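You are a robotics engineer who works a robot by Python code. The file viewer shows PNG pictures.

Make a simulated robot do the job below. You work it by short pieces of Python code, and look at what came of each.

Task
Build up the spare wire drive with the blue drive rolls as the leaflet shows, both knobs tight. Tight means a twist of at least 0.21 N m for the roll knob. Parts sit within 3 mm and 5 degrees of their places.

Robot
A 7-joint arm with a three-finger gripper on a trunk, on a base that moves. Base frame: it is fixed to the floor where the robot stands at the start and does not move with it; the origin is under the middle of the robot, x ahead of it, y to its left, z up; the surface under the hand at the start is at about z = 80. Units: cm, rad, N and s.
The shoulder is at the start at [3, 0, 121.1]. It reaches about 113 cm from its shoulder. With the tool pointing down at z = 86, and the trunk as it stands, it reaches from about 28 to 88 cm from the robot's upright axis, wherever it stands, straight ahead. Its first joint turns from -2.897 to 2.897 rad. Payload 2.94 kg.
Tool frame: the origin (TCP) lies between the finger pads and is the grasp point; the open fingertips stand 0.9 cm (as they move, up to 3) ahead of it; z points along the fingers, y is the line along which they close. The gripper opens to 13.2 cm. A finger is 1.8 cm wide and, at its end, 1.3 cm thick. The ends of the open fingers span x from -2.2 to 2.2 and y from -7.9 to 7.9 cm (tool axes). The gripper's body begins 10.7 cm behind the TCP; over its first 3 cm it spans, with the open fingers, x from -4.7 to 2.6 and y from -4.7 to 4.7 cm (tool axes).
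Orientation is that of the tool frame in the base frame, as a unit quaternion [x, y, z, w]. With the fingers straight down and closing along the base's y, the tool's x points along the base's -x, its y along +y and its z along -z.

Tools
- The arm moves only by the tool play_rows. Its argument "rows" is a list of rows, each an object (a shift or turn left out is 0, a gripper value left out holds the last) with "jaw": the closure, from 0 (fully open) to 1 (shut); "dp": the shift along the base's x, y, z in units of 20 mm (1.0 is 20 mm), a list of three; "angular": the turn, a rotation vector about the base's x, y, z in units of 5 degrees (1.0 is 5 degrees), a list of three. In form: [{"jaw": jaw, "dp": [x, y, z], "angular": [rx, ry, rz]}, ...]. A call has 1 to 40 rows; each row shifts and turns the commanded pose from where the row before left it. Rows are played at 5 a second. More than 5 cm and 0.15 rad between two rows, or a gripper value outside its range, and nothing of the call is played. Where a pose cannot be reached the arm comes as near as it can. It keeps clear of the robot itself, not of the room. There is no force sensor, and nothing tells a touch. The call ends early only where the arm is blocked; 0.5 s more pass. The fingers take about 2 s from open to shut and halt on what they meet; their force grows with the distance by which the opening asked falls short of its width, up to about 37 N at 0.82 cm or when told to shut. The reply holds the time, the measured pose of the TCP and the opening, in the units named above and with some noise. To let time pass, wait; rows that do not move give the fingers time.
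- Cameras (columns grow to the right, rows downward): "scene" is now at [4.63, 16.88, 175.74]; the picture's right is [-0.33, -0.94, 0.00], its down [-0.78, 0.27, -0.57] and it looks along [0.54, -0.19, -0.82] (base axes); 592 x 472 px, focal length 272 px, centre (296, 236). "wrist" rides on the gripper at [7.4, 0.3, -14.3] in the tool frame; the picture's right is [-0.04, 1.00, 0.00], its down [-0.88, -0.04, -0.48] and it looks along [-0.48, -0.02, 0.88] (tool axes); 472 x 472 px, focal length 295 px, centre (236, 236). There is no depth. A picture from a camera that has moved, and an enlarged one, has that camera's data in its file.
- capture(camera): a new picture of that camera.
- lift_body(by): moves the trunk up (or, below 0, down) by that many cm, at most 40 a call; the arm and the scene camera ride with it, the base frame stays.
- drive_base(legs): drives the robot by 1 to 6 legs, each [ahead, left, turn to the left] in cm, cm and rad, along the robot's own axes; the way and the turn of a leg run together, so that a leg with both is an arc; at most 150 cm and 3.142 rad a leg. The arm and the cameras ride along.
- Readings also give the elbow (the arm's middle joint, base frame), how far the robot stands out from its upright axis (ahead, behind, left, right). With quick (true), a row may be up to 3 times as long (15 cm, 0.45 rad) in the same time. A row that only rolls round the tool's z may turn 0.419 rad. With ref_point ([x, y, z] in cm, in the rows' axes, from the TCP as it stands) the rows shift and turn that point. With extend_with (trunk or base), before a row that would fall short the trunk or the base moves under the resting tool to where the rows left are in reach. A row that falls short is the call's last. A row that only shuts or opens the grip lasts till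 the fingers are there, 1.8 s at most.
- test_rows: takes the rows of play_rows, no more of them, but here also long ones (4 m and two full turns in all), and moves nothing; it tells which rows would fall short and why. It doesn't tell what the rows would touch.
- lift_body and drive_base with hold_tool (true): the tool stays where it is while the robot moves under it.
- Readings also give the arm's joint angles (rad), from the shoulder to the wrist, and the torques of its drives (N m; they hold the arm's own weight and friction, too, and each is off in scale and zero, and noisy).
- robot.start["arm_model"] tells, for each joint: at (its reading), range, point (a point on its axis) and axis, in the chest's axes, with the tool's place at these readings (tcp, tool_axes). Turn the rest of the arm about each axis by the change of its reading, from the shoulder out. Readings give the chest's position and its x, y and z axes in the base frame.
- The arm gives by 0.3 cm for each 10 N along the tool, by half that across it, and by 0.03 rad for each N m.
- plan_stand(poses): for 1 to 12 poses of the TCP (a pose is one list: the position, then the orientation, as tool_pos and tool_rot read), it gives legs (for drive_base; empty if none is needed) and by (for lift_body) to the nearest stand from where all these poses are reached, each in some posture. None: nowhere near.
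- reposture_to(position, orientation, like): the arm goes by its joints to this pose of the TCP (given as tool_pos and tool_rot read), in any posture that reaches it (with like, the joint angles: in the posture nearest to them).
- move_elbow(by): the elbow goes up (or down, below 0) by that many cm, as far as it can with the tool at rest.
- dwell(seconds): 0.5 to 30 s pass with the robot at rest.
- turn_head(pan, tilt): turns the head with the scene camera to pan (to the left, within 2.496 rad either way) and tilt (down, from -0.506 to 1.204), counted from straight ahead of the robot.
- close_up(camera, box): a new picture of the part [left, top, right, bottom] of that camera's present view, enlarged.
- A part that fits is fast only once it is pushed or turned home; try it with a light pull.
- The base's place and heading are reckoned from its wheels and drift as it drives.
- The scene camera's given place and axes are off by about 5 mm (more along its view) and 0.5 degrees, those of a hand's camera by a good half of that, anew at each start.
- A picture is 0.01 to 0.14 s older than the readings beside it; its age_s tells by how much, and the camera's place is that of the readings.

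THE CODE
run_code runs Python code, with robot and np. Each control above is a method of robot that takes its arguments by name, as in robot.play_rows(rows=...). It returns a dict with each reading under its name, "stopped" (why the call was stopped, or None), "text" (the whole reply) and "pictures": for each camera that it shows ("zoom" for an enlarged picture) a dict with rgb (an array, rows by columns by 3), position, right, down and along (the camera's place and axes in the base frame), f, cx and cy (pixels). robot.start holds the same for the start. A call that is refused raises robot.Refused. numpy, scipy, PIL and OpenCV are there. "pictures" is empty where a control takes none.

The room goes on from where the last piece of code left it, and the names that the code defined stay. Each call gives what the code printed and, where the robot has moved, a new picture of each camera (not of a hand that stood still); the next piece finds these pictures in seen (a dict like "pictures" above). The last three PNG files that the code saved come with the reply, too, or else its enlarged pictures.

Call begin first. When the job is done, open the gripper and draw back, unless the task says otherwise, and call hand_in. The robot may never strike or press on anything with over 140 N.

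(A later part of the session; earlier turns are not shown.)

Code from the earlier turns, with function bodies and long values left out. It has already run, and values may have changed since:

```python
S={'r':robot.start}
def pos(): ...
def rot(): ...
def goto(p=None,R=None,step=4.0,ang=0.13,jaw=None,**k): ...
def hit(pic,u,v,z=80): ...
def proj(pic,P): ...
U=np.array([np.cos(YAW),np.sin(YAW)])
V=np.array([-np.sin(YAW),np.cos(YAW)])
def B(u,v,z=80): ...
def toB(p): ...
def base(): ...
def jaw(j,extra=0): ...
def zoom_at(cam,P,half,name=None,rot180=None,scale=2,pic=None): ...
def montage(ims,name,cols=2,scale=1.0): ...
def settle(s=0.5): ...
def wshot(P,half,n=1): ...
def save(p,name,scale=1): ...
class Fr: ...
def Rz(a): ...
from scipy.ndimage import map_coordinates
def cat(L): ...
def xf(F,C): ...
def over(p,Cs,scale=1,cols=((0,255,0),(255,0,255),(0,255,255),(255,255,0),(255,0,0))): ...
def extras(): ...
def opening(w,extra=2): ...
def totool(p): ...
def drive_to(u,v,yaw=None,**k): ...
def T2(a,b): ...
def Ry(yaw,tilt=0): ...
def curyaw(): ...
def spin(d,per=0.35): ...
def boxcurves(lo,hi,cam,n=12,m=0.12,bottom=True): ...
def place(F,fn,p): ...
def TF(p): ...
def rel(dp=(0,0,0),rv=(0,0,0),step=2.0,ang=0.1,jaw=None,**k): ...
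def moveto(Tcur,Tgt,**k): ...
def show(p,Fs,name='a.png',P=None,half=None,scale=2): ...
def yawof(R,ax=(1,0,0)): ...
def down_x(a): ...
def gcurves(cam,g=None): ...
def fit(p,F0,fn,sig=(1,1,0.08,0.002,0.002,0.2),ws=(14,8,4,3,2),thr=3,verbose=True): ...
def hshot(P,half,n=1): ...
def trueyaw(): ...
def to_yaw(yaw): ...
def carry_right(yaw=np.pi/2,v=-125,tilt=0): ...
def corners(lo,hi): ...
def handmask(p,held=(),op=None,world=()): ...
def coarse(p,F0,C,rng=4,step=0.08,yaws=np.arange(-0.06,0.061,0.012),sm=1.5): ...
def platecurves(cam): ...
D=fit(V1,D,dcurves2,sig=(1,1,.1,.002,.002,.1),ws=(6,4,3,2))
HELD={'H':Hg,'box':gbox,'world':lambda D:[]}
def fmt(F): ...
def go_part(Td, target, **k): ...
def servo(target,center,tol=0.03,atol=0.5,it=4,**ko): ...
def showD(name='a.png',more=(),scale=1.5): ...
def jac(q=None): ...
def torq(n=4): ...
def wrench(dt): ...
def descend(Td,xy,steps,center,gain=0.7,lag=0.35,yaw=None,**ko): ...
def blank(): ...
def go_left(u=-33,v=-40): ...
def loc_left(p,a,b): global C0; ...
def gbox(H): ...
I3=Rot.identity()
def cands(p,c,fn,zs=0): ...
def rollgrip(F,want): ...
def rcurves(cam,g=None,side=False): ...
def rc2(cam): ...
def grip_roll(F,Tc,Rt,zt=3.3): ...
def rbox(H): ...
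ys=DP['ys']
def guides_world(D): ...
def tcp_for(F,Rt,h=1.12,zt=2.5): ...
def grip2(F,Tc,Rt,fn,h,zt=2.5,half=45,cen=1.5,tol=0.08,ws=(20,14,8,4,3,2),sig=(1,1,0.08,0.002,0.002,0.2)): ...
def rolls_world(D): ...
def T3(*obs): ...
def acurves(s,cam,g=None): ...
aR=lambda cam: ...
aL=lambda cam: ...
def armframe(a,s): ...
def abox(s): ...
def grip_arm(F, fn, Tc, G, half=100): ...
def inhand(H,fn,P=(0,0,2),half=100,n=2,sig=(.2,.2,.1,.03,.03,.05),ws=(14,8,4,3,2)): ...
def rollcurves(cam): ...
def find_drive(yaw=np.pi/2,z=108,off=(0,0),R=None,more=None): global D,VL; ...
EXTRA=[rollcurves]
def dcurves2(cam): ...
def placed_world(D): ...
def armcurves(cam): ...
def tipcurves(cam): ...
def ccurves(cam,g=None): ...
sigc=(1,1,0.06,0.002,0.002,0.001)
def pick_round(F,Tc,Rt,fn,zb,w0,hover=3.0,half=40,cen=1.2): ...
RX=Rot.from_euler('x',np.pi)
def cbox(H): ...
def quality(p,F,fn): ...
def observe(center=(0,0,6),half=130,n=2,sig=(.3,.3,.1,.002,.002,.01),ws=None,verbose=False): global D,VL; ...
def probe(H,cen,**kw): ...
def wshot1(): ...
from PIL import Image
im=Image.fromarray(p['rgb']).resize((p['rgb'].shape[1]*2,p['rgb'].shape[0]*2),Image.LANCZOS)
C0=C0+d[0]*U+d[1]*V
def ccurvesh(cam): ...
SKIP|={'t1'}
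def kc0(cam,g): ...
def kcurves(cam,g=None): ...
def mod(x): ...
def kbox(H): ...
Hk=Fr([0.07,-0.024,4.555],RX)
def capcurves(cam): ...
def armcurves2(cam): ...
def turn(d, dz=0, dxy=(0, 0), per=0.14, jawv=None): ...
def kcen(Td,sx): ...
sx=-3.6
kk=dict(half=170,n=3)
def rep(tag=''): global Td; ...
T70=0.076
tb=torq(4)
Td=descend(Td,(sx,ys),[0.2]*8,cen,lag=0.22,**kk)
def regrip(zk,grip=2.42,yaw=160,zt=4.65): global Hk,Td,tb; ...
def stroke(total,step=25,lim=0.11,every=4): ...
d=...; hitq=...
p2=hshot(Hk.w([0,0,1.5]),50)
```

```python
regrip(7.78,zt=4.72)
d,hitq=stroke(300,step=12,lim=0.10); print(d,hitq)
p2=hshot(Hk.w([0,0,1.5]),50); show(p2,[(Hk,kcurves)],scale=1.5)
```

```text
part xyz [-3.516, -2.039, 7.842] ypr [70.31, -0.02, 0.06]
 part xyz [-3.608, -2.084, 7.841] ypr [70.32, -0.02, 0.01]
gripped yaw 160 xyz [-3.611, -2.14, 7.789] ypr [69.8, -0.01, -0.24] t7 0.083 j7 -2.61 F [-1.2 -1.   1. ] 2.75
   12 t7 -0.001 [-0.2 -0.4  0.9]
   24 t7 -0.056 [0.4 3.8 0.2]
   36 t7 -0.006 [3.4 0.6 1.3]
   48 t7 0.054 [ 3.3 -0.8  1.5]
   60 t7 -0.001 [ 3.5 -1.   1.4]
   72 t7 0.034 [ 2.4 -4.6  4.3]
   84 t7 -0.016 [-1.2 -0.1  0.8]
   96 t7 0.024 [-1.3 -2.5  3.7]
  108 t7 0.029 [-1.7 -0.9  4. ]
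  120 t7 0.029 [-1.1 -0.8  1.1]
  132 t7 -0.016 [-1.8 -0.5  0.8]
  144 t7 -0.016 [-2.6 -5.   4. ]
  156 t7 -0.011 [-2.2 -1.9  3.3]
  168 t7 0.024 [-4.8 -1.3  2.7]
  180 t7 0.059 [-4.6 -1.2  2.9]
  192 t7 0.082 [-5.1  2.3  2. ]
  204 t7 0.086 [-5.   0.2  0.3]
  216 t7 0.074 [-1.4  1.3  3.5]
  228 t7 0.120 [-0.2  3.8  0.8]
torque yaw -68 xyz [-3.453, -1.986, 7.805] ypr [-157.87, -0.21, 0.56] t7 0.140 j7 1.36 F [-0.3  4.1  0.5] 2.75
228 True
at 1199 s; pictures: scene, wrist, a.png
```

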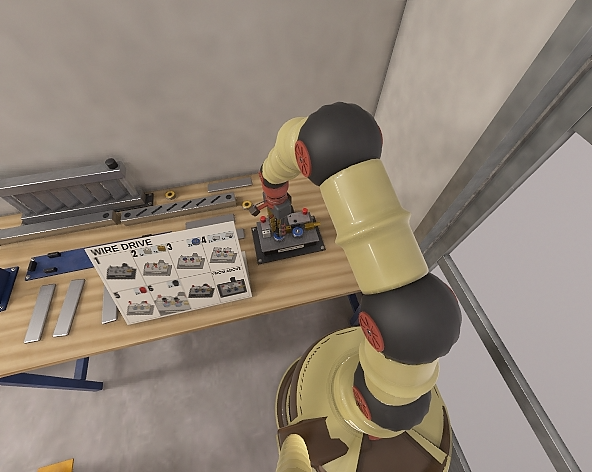

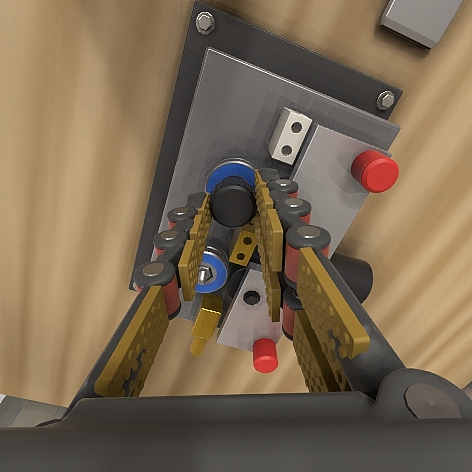

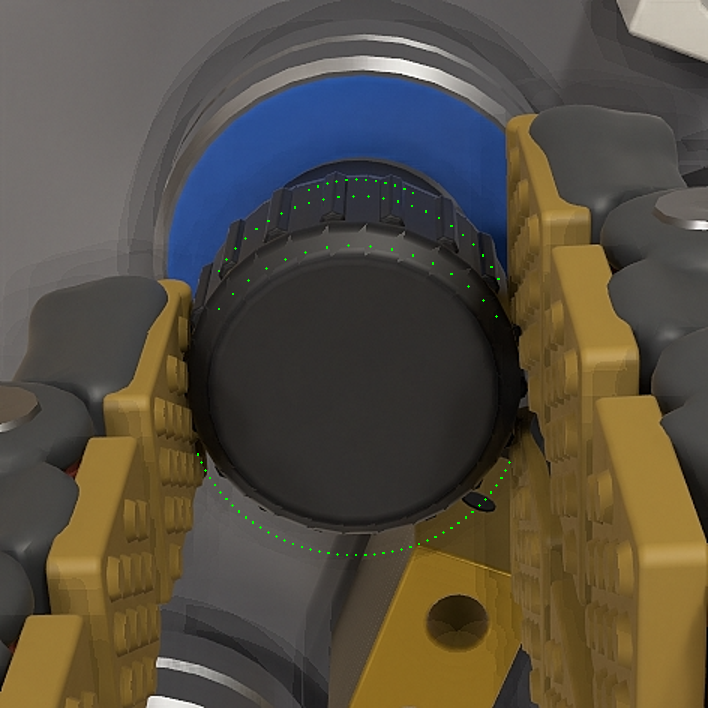

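```python
def knobfit(Td,sx,z=7.75,name='a.png'):
    p=wshot(D.w([sx,ys,z+1.8]),50)
    F=fit(p,D*Fr([sx,ys,z],I3),kcurves,sig=(.01,.01,1,.001,.001,.001),ws=(14,8,4,3,2)); print('knob',fmt(D.inv()*F))
    if name: show(p,[(F,kcurves)],name,scale=1.5)
    return p
def regrip2(zk,yaw=160,zt=4.65,release=True):
    global Td,Hk,tb
    if release:
        F=wrench(torq(2)-tb)[:3]; rel([0,0,float(np.clip(-F[2]/22,-.4,.4))])
        opening(3.9,2); rel([0,0,0.15])
    Hk=Fr([0.03,-0.02,zt],RX); HELD['H']=Hk
    turn(np.radians(yaw)-trueyaw()); settle()
    T0=D.inv()*Fr(pos(),rot())
    Td=servo(Fr([sx,ys,zk],Rz(np.radians(yaw-90))),kcen(T0,sx),tol=0.035,atol=0.5,it=6,**kk)
    tb=torq(10); print('t7 zero',tb[6])
regrip2(7.72,yaw=150)
KF=knobfit(Td,sx)
```

```text
part xyz [-3.384, -1.94, 8.012] ypr [59.86, -0.33, -0.1]
 part xyz [-3.633, -2.101, 7.806] ypr [59.85, 0.31, 0.17]
 part xyz [-3.585, -2.006, 7.739] ypr [60.14, 0.0, -0.14]
 part xyz [-3.629, -2.114, 7.761] ypr [60.13, -0.04, -0.1]
 part xyz [-3.628, -2.039, 7.693] ypr [60.15, -0.04, -0.2]
t7 zero 0.09
  efit n=78/96 med=0.22 in1=0.91
knob xyz [-3.603, -2.04, 7.705] ypr [-0.0, 0.0, -0.04]
at 1215 s; pictures: scene, wrist, a.png
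```

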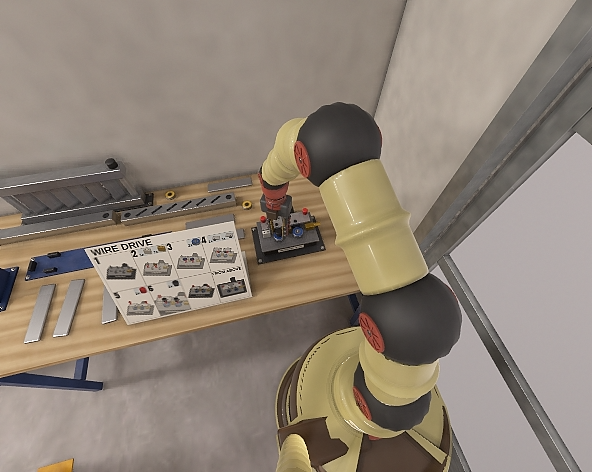

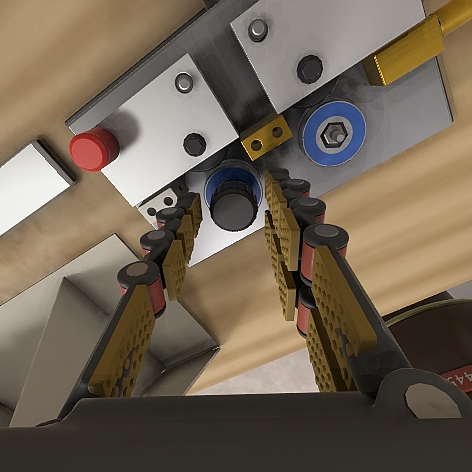

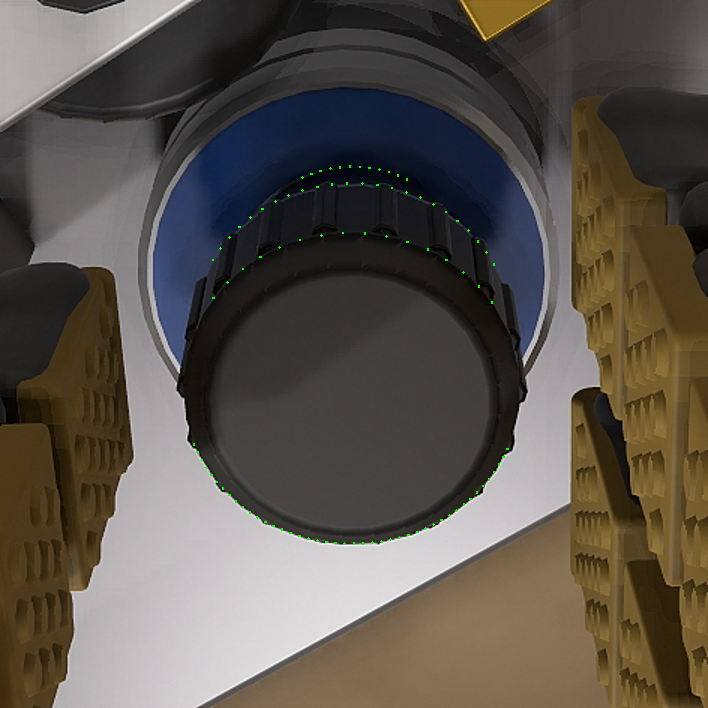

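```python
T70=0.083
opening(3.2,1); jaw(1.0,3); rep('gripped')
def ribprof():
    p=hshot(Hk.w([0,0,2.0]),40); a=np.radians(np.arange(-50,50.1,0.5)); im=np.array(p['rgb'],float).mean(2)
    out=0
    for z in(1.8,2.0,2.2,2.4):
        uv=proj(p,Hk.w(np.c_[1.43*np.cos(a),1.43*np.sin(a),0*a+z])); out=out+map_coordinates(im,[uv[:,1]-.5,uv[:,0]-.5],order=1)/4
    return out,p
ribs=[ribprof()]; log=[]
tot=0
for i in range(14):
    turn(-np.radians(4)); tot+=4; t=torq(6); q=t[6]-T70
    print(tot,'t7 %.3f'%q,np.round(D.R.inv().apply(wrench(t-tb)[:3]),1)); ribs.append(ribprof()); log.append((tot,q))
    if q>0.27: break
montage([ribs[0][1],ribs[len(ribs)//2][1],ribs[-1][1]],'a.png',3,1.3)
```

```text
gripped yaw 150 xyz [-3.574, -2.002, 7.643] ypr [59.8, 0.16, 0.0] t7 0.100 j7 -2.44 F [-1.  -2.6  2.5] 2.71
4 t7 0.112 [-0.1  3.8  0.4]
8 t7 0.122 [-0.7 -0.3 -1.9]
12 t7 0.114 [-0.8 -1.3 -2.2]
16 t7 0.114 [0.1 3.3 0.2]
20 t7 0.145 [0.5 4.  0.3]
24 t7 0.162 [3.5 3.7 0.7]
28 t7 0.137 [4.  3.1 0.8]
32 t7 0.152 [3.7 3.7 0.8]
36 t7 0.155 [-0.8  0.3  0.8]
40 t7 0.199 [ 1.1  3.3 -2.3]
44 t7 0.179 [ 0.1  3.1 -2.4]
48 t7 0.174 [ 0.2  2.7 -2.3]
52 t7 0.172 [ 0.2  3.  -2.2]
56 t7 0.187 [-0.6 -0.3 -1.9]
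at 1251 s; pictures: scene, wrist, a.png
```

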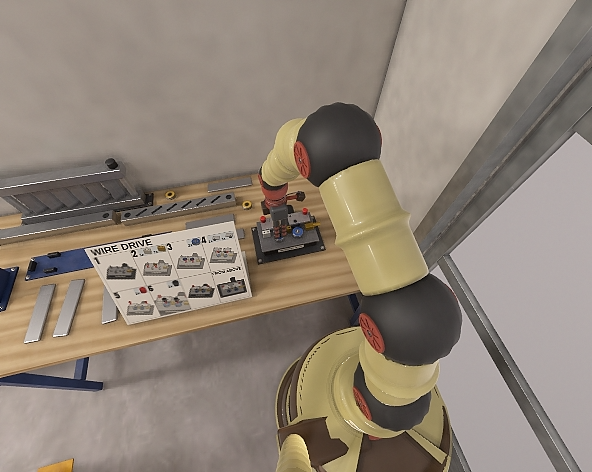

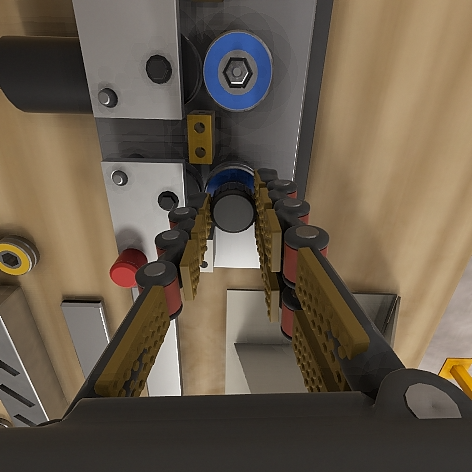

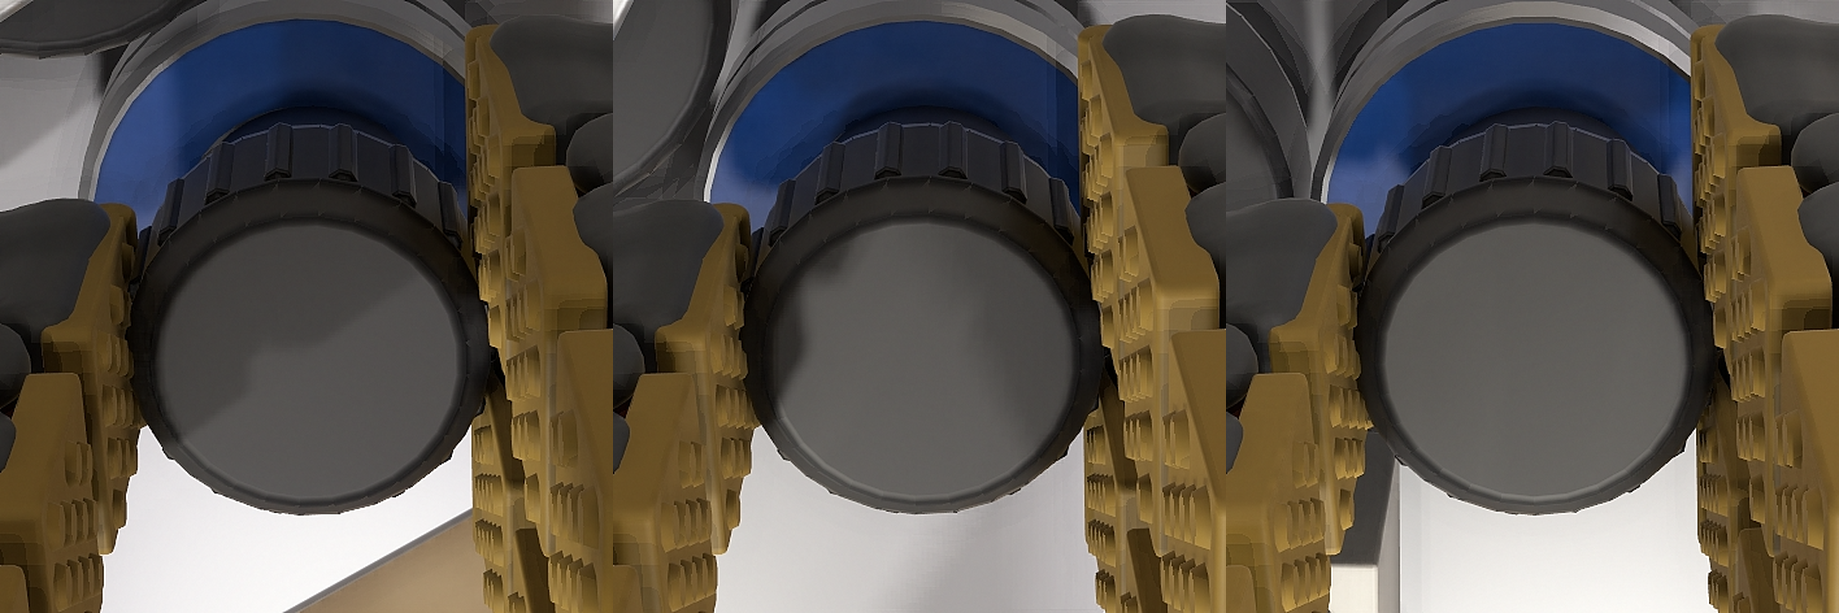

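```python
for i in range(22):
    turn(-np.radians(5)); tot+=5; t=torq(6); q=t[6]-T70
    print(tot,'t7 %.3f'%q,np.round(D.R.inv().apply(wrench(t-tb)[:3]),1)); ribs.append(ribprof()); log.append((tot,q))
    if np.mean([l[1] for l in log[-2:]])>0.31 or q>0.36: break
import matplotlib
im=np.array([r[0] for r in ribs]); im=(im-im.mean(1,keepdims=True))/im.std(1,keepdims=True)
Image.fromarray(np.uint8(np.clip(128+50*im,0,255))).resize((804,len(ribs)*14),Image.NEAREST).save('b.png')
montage([ribs[14][1],ribs[(14+len(ribs))//2][1],ribs[-1][1]],'a.png',3,1.3)
```

```text
61 t7 0.189 [-0.1  2.4 -2.8]
66 t7 0.164 [-1.  -1.2  0.8]
71 t7 0.204 [0.3 4.  0.2]
76 t7 0.207 [-2.5  3.2 -0.2]
81 t7 0.202 [-0.2  2.7  0.2]
86 t7 0.222 [0.1 2.8 0.3]
91 t7 0.224 [0.4 3.  0.4]
96 t7 0.230 [-3.4  4.  -2.2]
101 t7 0.239 [-2.2  5.6 -0.6]
106 t7 0.162 [0.  2.8 0.1]
111 t7 0.250 [-3.5  3.5 -0.2]
116 t7 0.280 [-3.5  3.5 -0. ]
121 t7 0.272 [-3.5  3.4  0.1]
126 t7 0.302 [-3.5  3.1  0. ]
131 t7 0.209 [-2.3  7.2 -2.9]
136 t7 0.299 [-3.4  4.1 -2.2]
141 t7 0.289 [-3.2  4.8 -0.6]
146 t7 0.197 [-3.4  4.1 -2. ]
151 t7 0.214 [-0.1  3.3 -1.5]
156 t7 0.234 [ 0.9  7.  -2.4]
161 t7 0.295 [ 1.2  6.  -0.3]
166 t7 0.307 [ 1.6  7.2 -2.8]
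Traceback (most recent call last):
  File "code129", line 5, in <module>
    import matplotlib
ModuleNotFoundError: No module named 'matplotlib'
at 1303 s; pictures: scene, wrist, 4721_zoom.png, 4731_zoom.png, 4741_zoom.png
```

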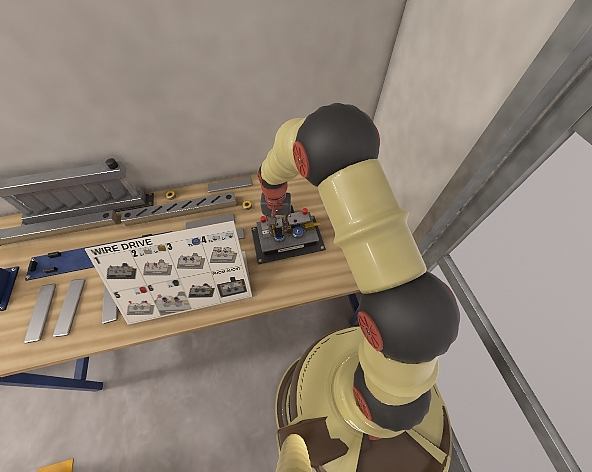

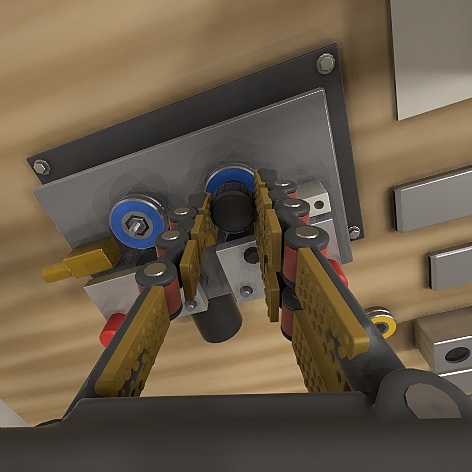

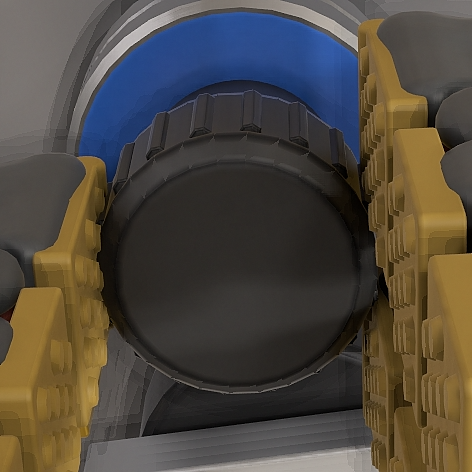

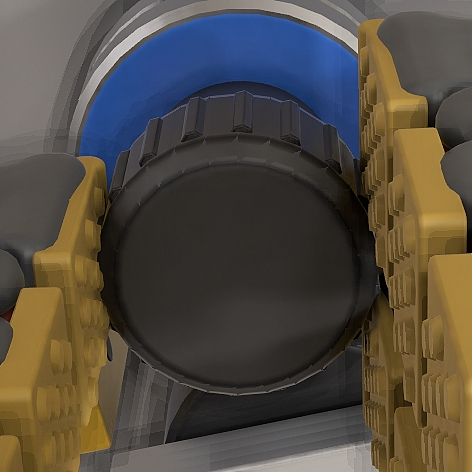

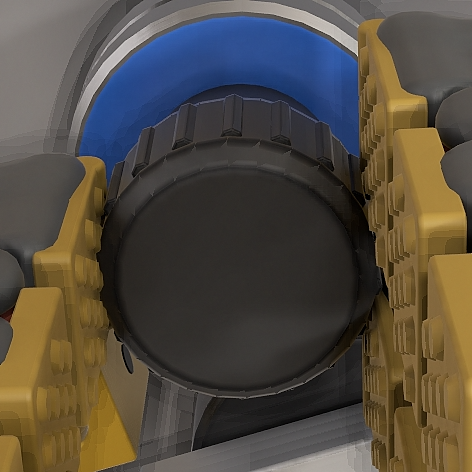

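```python
im=np.array([r[0] for r in ribs]); 
from scipy.ndimage import gaussian_filter1d
im=im-gaussian_filter1d(im,15,axis=1); im=im/im.std(1,keepdims=True)
Image.fromarray(np.uint8(np.clip(128+50*im,0,255))).resize((804,len(ribs)*20),Image.NEAREST).save('b.png')
def slip(a,b):
    s=np.arange(-16,17); c=[np.dot(a[25:-25],np.roll(b,-k)[25:-25]) for k in s]; return s[np.argmax(c)]*0.5
sl=np.cumsum([slip(im[i],im[i+1]) for i in range(len(im)-1)])
for l,s in zip(log,sl): print(l[0],'%.3f'%l[1],s,l[0]-abs(s))
```

```text
4 0.112 0.0 4.0
8 0.122 0.5 7.5
12 0.114 0.5 11.5
16 0.114 0.5 15.5
20 0.145 0.5 19.5
24 0.162 0.5 23.5
28 0.137 0.5 27.5
32 0.152 0.5 31.5
36 0.155 1.0 35.0
40 0.199 1.0 39.0
44 0.179 1.0 43.0
48 0.174 1.0 47.0
52 0.172 1.0 51.0
56 0.187 1.5 54.5
61 0.189 1.5 59.5
66 0.164 2.0 64.0
71 0.204 2.5 68.5
76 0.207 3.0 73.0
81 0.202 3.5 77.5
86 0.222 3.5 82.5
91 0.224 4.0 87.0
96 0.230 4.5 91.5
101 0.239 5.0 96.0
106 0.162 5.5 100.5
111 0.250 6.0 105.0
116 0.280 6.5 109.5
121 0.272 7.0 114.0
126 0.302 7.5 118.5
131 0.209 8.0 123.0
136 0.299 8.5 127.5
141 0.289 11.5 129.5
146 0.197 16.0 130.0
151 0.214 20.5 130.5
156 0.234 24.5 131.5
161 0.295 28.0 133.0
166 0.307 32.0 134.0
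at 1303 s; pictures: b.png
```

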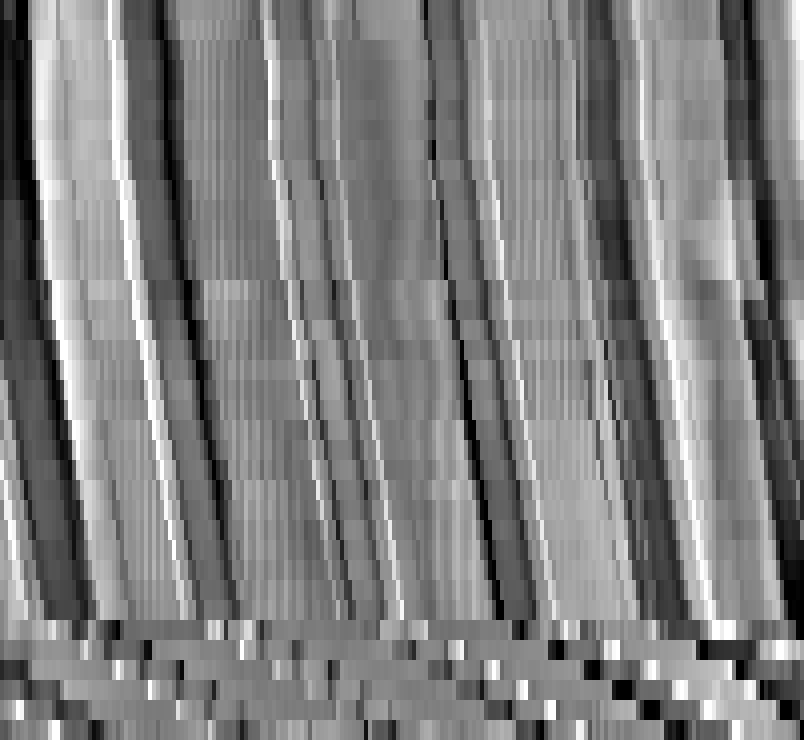

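```python
regrip2(7.70,yaw=150,zt=4.62)
KF=knobfit(Td,sx,name=None)
T70=(tb[6]+0.083*2)/3
opening(3.2,1); jaw(1.0,3); rep('gripped')
def tighten(steps,stop=0.36,nslip=3):
    global ribs,log
    hp=lambda a:(a-gaussian_filter1d(a,15))
    ribs=[ribprof()]; log=[]; tot=0; sl=0; ns=0
    for s in steps:
        turn(-np.radians(s)); tot+=s; t=torq(6); q=t[6]-T70; ribs.append(ribprof())
        d=slip(hp(ribs[-2][0]),hp(ribs[-1][0])); sl+=d; log.append((tot,q,sl))
        print(tot,'t7 %.3f'%q,'slip',d,'knob turned',tot-sl,np.round(D.R.inv().apply(wrench(t-tb)[:3]),1))
        ns=ns+1 if d>0.6*s else 0
        if q>stop or ns>=nslip: break
tighten([1.5,1.5,2,2,3,3,3,3])
montage([ribs[0][1],ribs[-1][1]],'a.png',2,1.3)
```

```text
part xyz [-3.489, -1.918, 7.926] ypr [59.79, 0.1, 0.19]
 part xyz [-3.607, -2.039, 7.724] ypr [59.78, 0.01, 0.15]
t7 zero 0.078
  efit n=83/96 med=0.20 in1=0.89
knob xyz [-3.604, -2.038, 7.681] ypr [0.0, -0.01, -0.04]
gripped yaw 150 xyz [-3.607, -2.045, 7.795] ypr [59.72, -0.26, -0.14] t7 0.073 j7 -2.43 F [-0.7 -0.8 -2.2] 2.69
1.5 t7 0.299 slip 0.0 knob turned 1.5 [-1.5 -0.4 -2. ]
3.0 t7 0.272 slip 0.5 knob turned 2.5 [-1.7 -1.4 -2.1]
5.0 t7 0.292 slip 1.0 knob turned 3.5 [-2.  -2.5 -2. ]
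7.0 t7 0.297 slip 0.5 knob turned 5.0 [-1.2 -0.4 -4.5]
10.0 t7 0.329 slip 1.5 knob turned 6.5 [-1.8 -1.4 -4.3]
13.0 t7 0.332 slip 2.0 knob turned 7.5 [-2.6 -3.7 -1.5]
16.0 t7 0.337 slip 2.0 knob turned 8.5 [ 0.9 -1.8 -4. ]
19.0 t7 0.340 slip 1.5 knob turned 10.0 [-2.  -0.9 -4.5]
at 1338 s; pictures: scene, wrist, a.png
```

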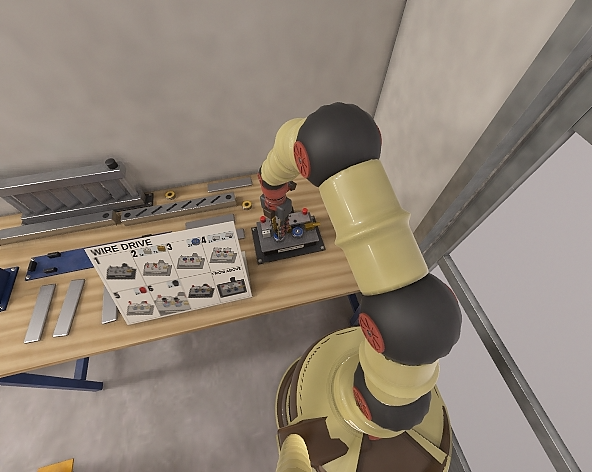

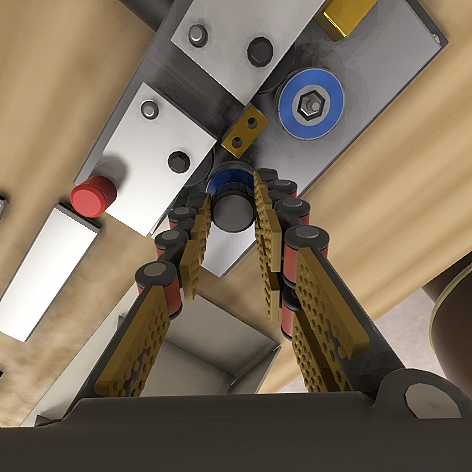

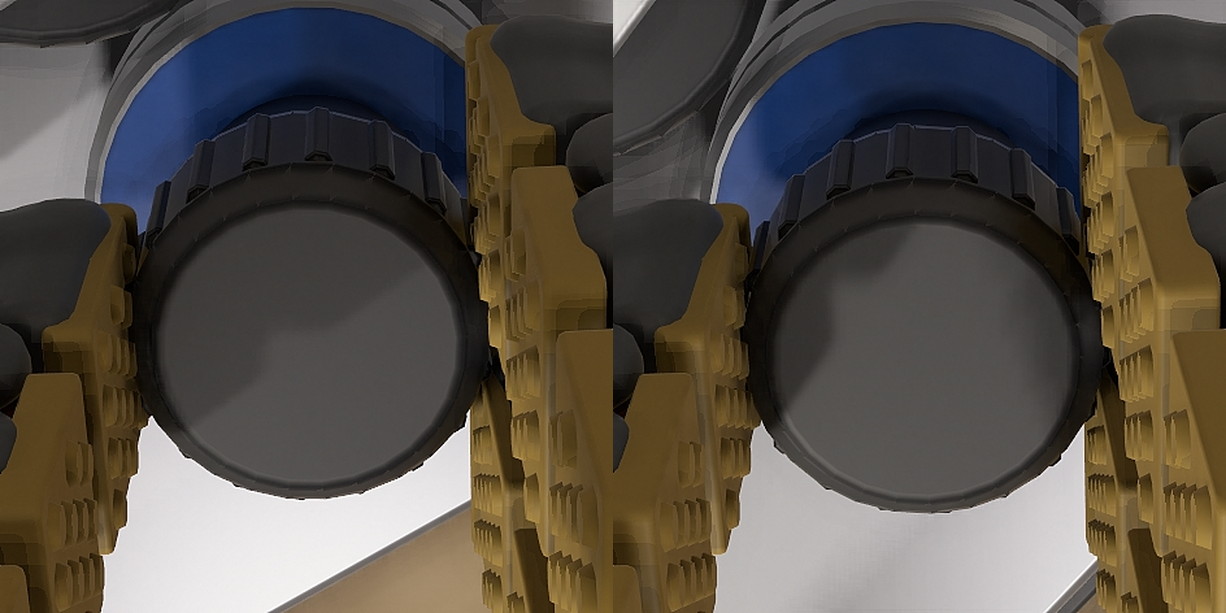

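```python
F=wrench(torq(2)-tb)[:3]; rel([0,0,float(np.clip(-F[2]/22,-.4,.4))]); turn(np.radians(0.6))
opening(4.0,2); rel([0,0,3],step=1); HELD['H']=None; rel([0,0,8],step=2.5)
SKIP|={'sL'}
KNOBS=[Fr([-3.6,ys,7.70],I3)]
HELD['world']=lambda D: guides_world(D)+[D.w(kbox(F)) for F in KNOBS]
rel([0,0,14],step=4)
to_yaw(-np.pi/2)
go_left(-31,-38)
goto(B(37,-3,118),Ry(-np.pi/2),step=4); goto(B(37,-2,108),Ry(-np.pi/2),step=3); settle()
print(S['r']['joint angles'],toB(base()[:2]))
W1=wshot(B(33,-6,81),90,2); save(W1,'b.png')
```

```text
base [6.19, -12.67, 0.427] [-31.7  -36.63   0.  ] None []
[-0.456, 0.637, 0.309, 1.025, 0.007, 1.162, 2.047] [-31.69 -36.66   0.  ]
at 1360 s; pictures: scene, wrist, b.png
```

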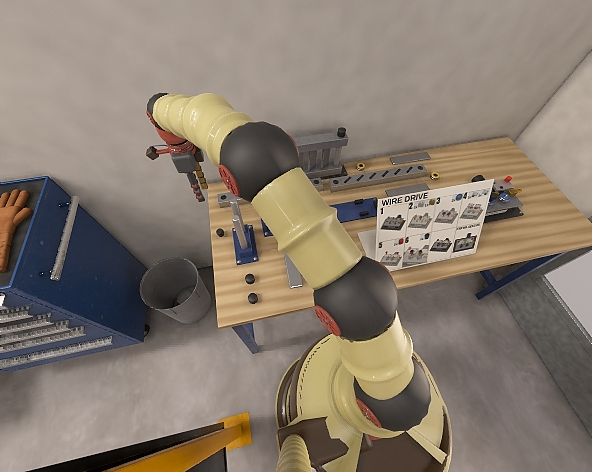

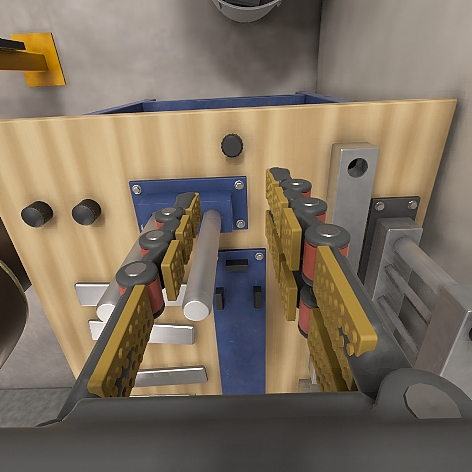

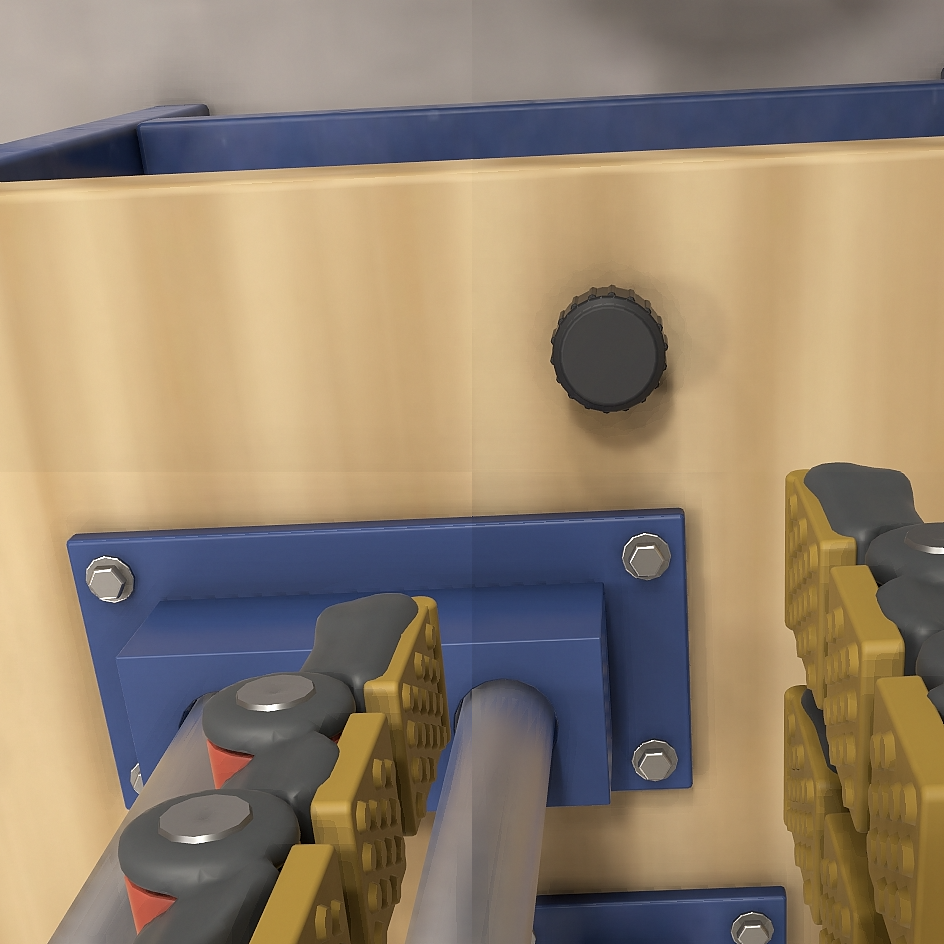

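```python
k=hit(W1,608,356,82.85); bl=hit(W1,108,583,81.25)
rt=hit(seen['wrist'],196,310,103.3); print(toB(k),toB(bl),toB(rt),'dist',np.linalg.norm((rt-k)[:2]))
d=toB(bl)[:2]-[22.9,-10.24]; print(d); C0=C0+d[0]*U+d[1]*V
goto([k[0],k[1],100],Ry(-np.pi/2),step=2.5); settle()
W2=wshot([k[0],k[1],82],45); Fk1=fit(W2,Fr([k[0],k[1],79.96],I3),kcurves,sig=sigc,ws=(20,14,8,4,3,2)); print(Fk1)
goto([Fk1.o[0],Fk1.o[1],90],Ry(-np.pi/2),step=2); settle()
W3=wshot(Fk1.w([0,0,2]),45); Fk1=fit(W3,Fr(Fk1.o,I3),kcurves,sig=sigc,ws=(20,14,8,4,3,2)); print(Fk1,toB(S['r']['elbow']))
show(W3,[(Fk1,kcurves)],scale=1)
zoom_at('scene',B(34,-8,100),55,'z.png')
```

```text
[36.78 -2.81 82.85] [22.81 -8.64 81.25] [ 33.44 -11.31 103.3 ] dist 9.13319900821926
[-0.09  1.6 ]
  efit n=61/84 med=0.14 in1=0.87
Fr([56.155, 45.036, 79.931], zyx deg [0.0, -0.0, -0.02])
  efit n=72/96 med=0.20 in1=0.86
Fr([56.115, 45.086, 79.878], zyx deg [0.0, -0.0, 0.0]) [  5.26 -20.92 139.92]
at 1364 s; pictures: scene, wrist, a.png, z.png
```

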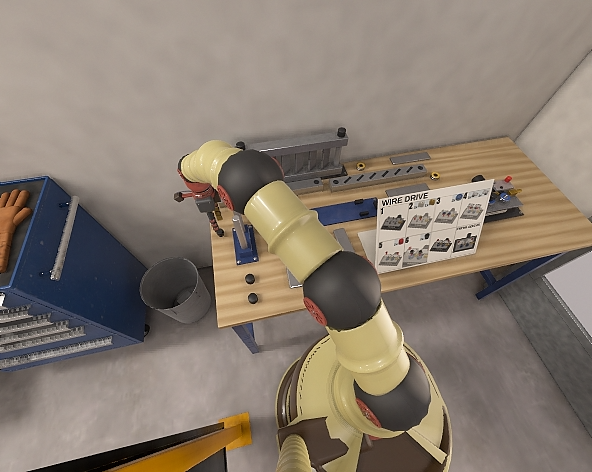

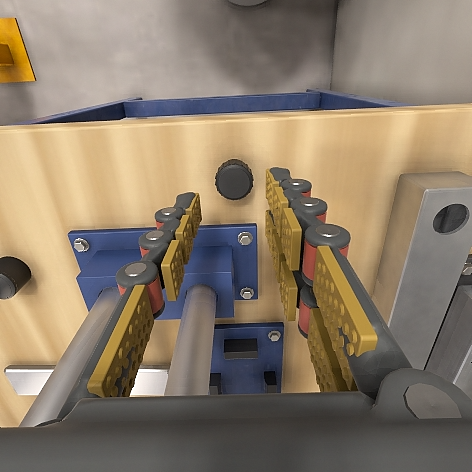

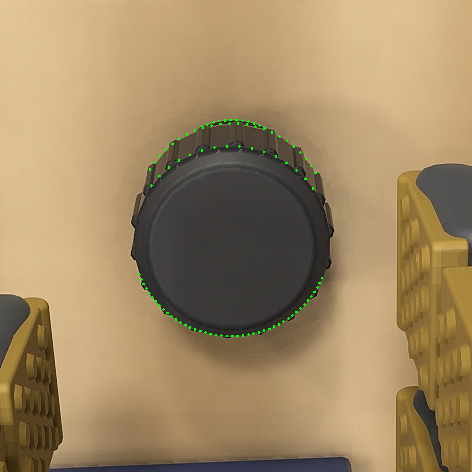

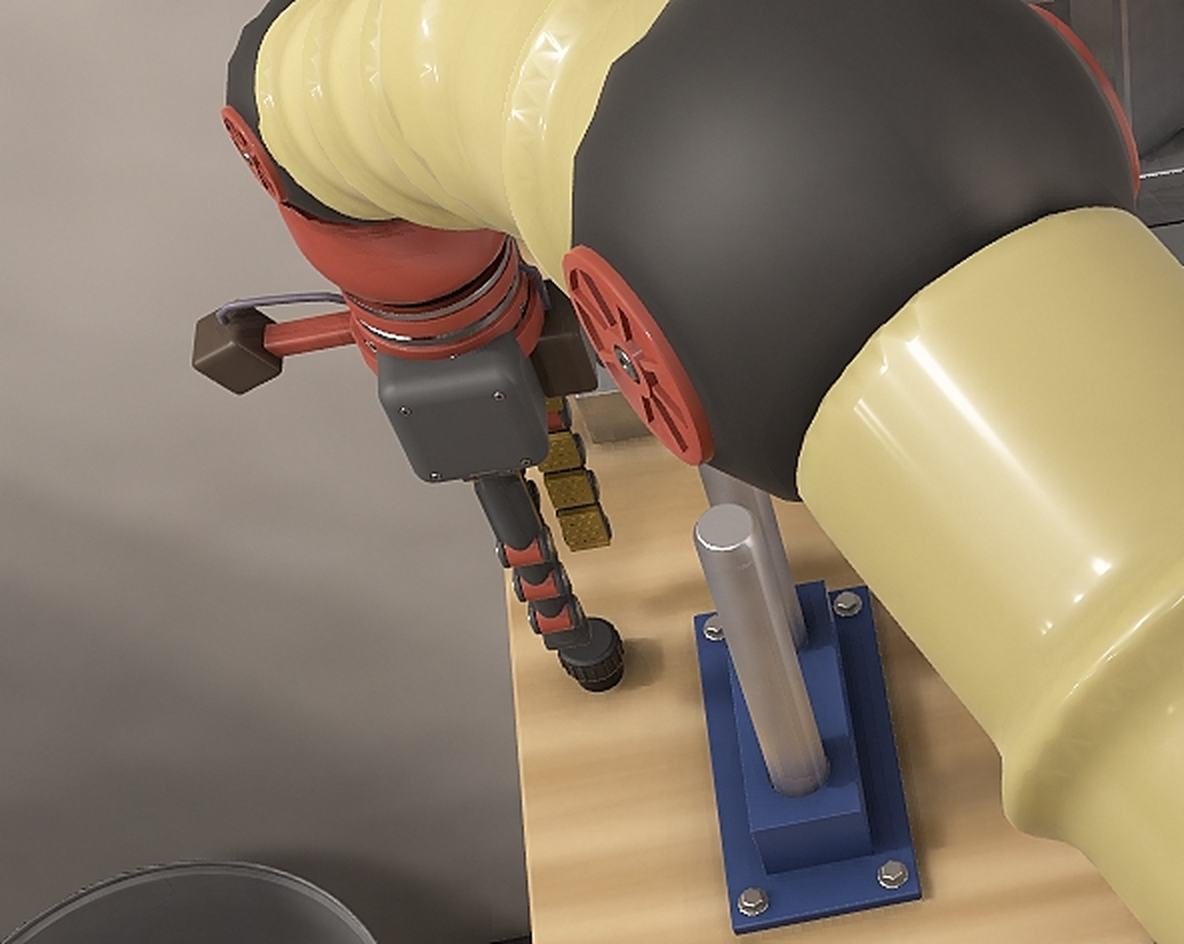

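```python
Hk=pick_round(Fr([Fk1.o[0],Fk1.o[1],79.93],I3),TF(W3),Ry(-np.pi/2),kcurves,4.55,2.85,hover=2.5,half=45,cen=2.0)
```

```text
efit n=70/96 med=0.17 in1=0.89
Fr([56.175, 45.035, 80.017], zyx deg [-0.0, 0.01, -0.01])
  efit n=74/96 med=0.21 in1=0.82
Fr([56.148, 45.082, 79.934], zyx deg [-0.0, 0.0, -0.06]) Fr([0.087, 0.052, 4.493], zyx deg [113.06, -0.03, 179.93]) [0.02 0.11 0.06]
  efit n=76/96 med=0.24 in1=0.91
Fr([56.127, 45.093, 79.942], zyx deg [-0.0, 0.01, -0.09]) Fr([-0.019, -0.052, 4.606], zyx deg [112.52, 0.01, -179.95]) [-0.04 -0.04 -0.06]
t 1372.1 pos [56.17, 45.16, 84.41] q [0.555, 0.832, -0.004, 0.001] open 2.68 stopped None
  efit n=69/96 med=0.26 in1=0.88
in hand Fr([0.027, -0.01, 4.552], zyx deg [112.52, 0.13, -179.8])
at 1374 s; pictures: scene, wrist, a.png
```

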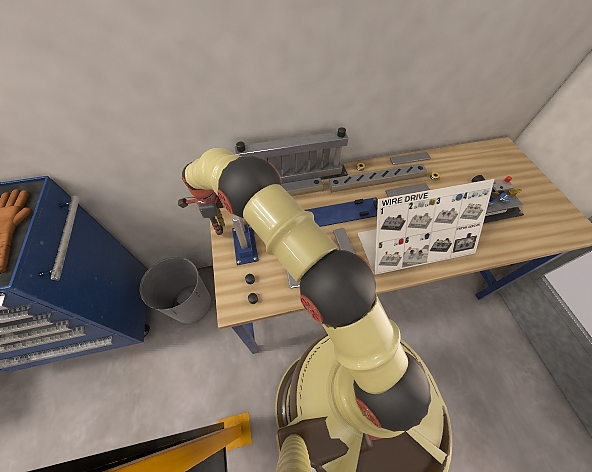

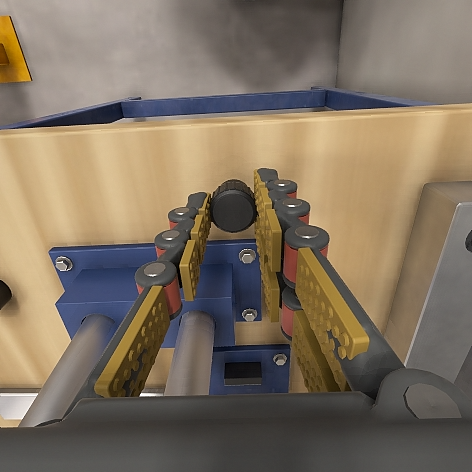

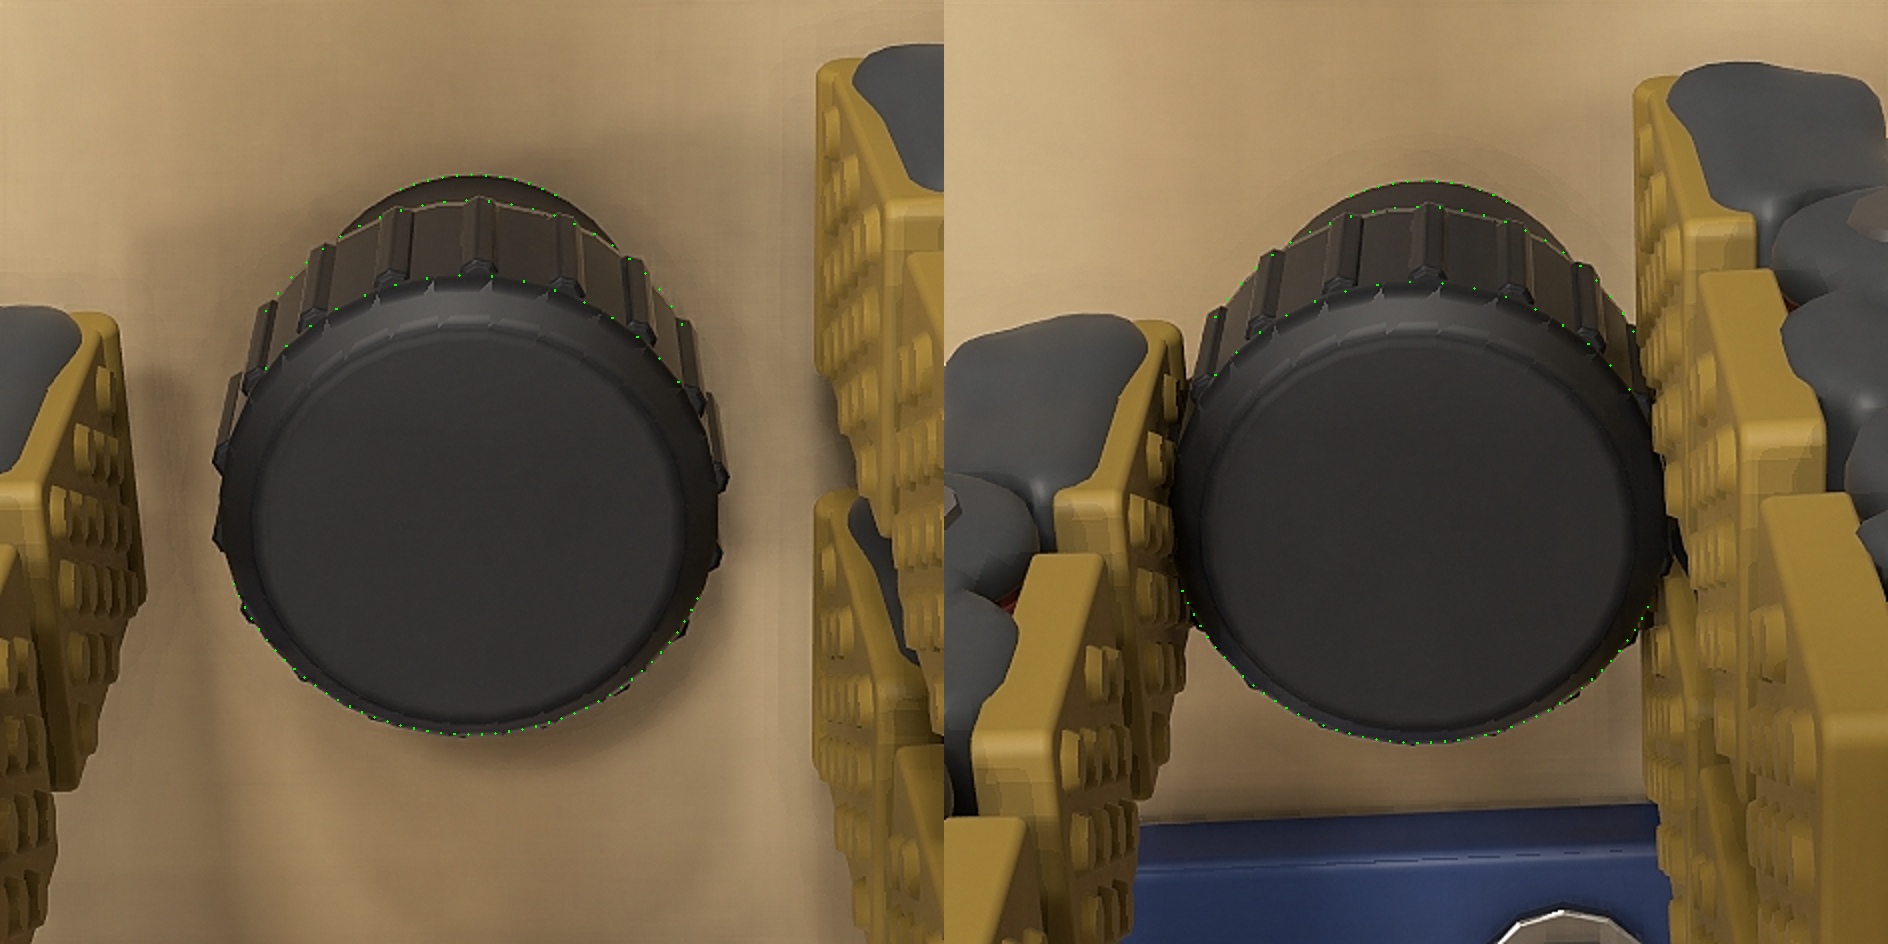

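```python
rel([0,0,8],step=2); rel(np.r_[V*2,24],step=4)
zoom_at('scene',B(30,-10,92),45,'z.png')
Hk=Fr([0.022,-0.01,4.565],RX); HELD.update(H=Hk,box=kbox)
goto(B(14,-30,118))
carry_right(np.pi/2)
def knobcurves(cam): return cat([xf(F,kcurves(F.l(cam))) for F in KNOBS])
def rollcurves2(cam):
    P,T=rollcurves(cam); k=np.ones(len(P),bool)
    for F in KNOBS:
        # drop what the fitted knob hides
        d=cam-P; 
        for z in(7.8,9.1,9.8,10.6):
            Q=P+d*((z-P[:,2])/d[:,2])[:,None]; k&=np.hypot(*(Q[:,:2]-F.o[:2]).T)>(1.25 if z<9 else 1.55)
    return P[k],T[k]
EXTRA[:]=[rollcurves2,armcurves2,tipcurves,capcurves,knobcurves]
HELD['world']=guides_world
Td=find_drive(np.pi/2,z=110,off=(0,3))
over(VL,[place(D,dcurves2,VL),place(D,platecurves,VL)]).save('b.png')
p2=hshot(Hk.w([0,0,2]),45); H2=fit(p2,Hk,kcurves,sig=(.15,.15,.05,.005,.005,.001),ws=(14,8,4,3,2)); print(H2)
```

```text
[-0.066, -0.213, 0.459, 1.848, -0.005, 1.051, -1.48]
base [40.45, -96.18, 0.416] [ -32.51 -128.5     0.  ] None []
  coarse [ 0.66  0.16 -0.8   0.01]
  efit n=479/703 med=0.32 in1=0.86
Fr([92.13, -64.605, 79.937], zyx deg [-66.35, 0.05, 0.14])
  efit n=75/96 med=0.20 in1=0.83
Fr([0.032, -0.005, 4.536], zyx deg [-0.0, 0.09, 179.75])
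at 1392 s; pictures: scene, wrist, z.png, b.png
```

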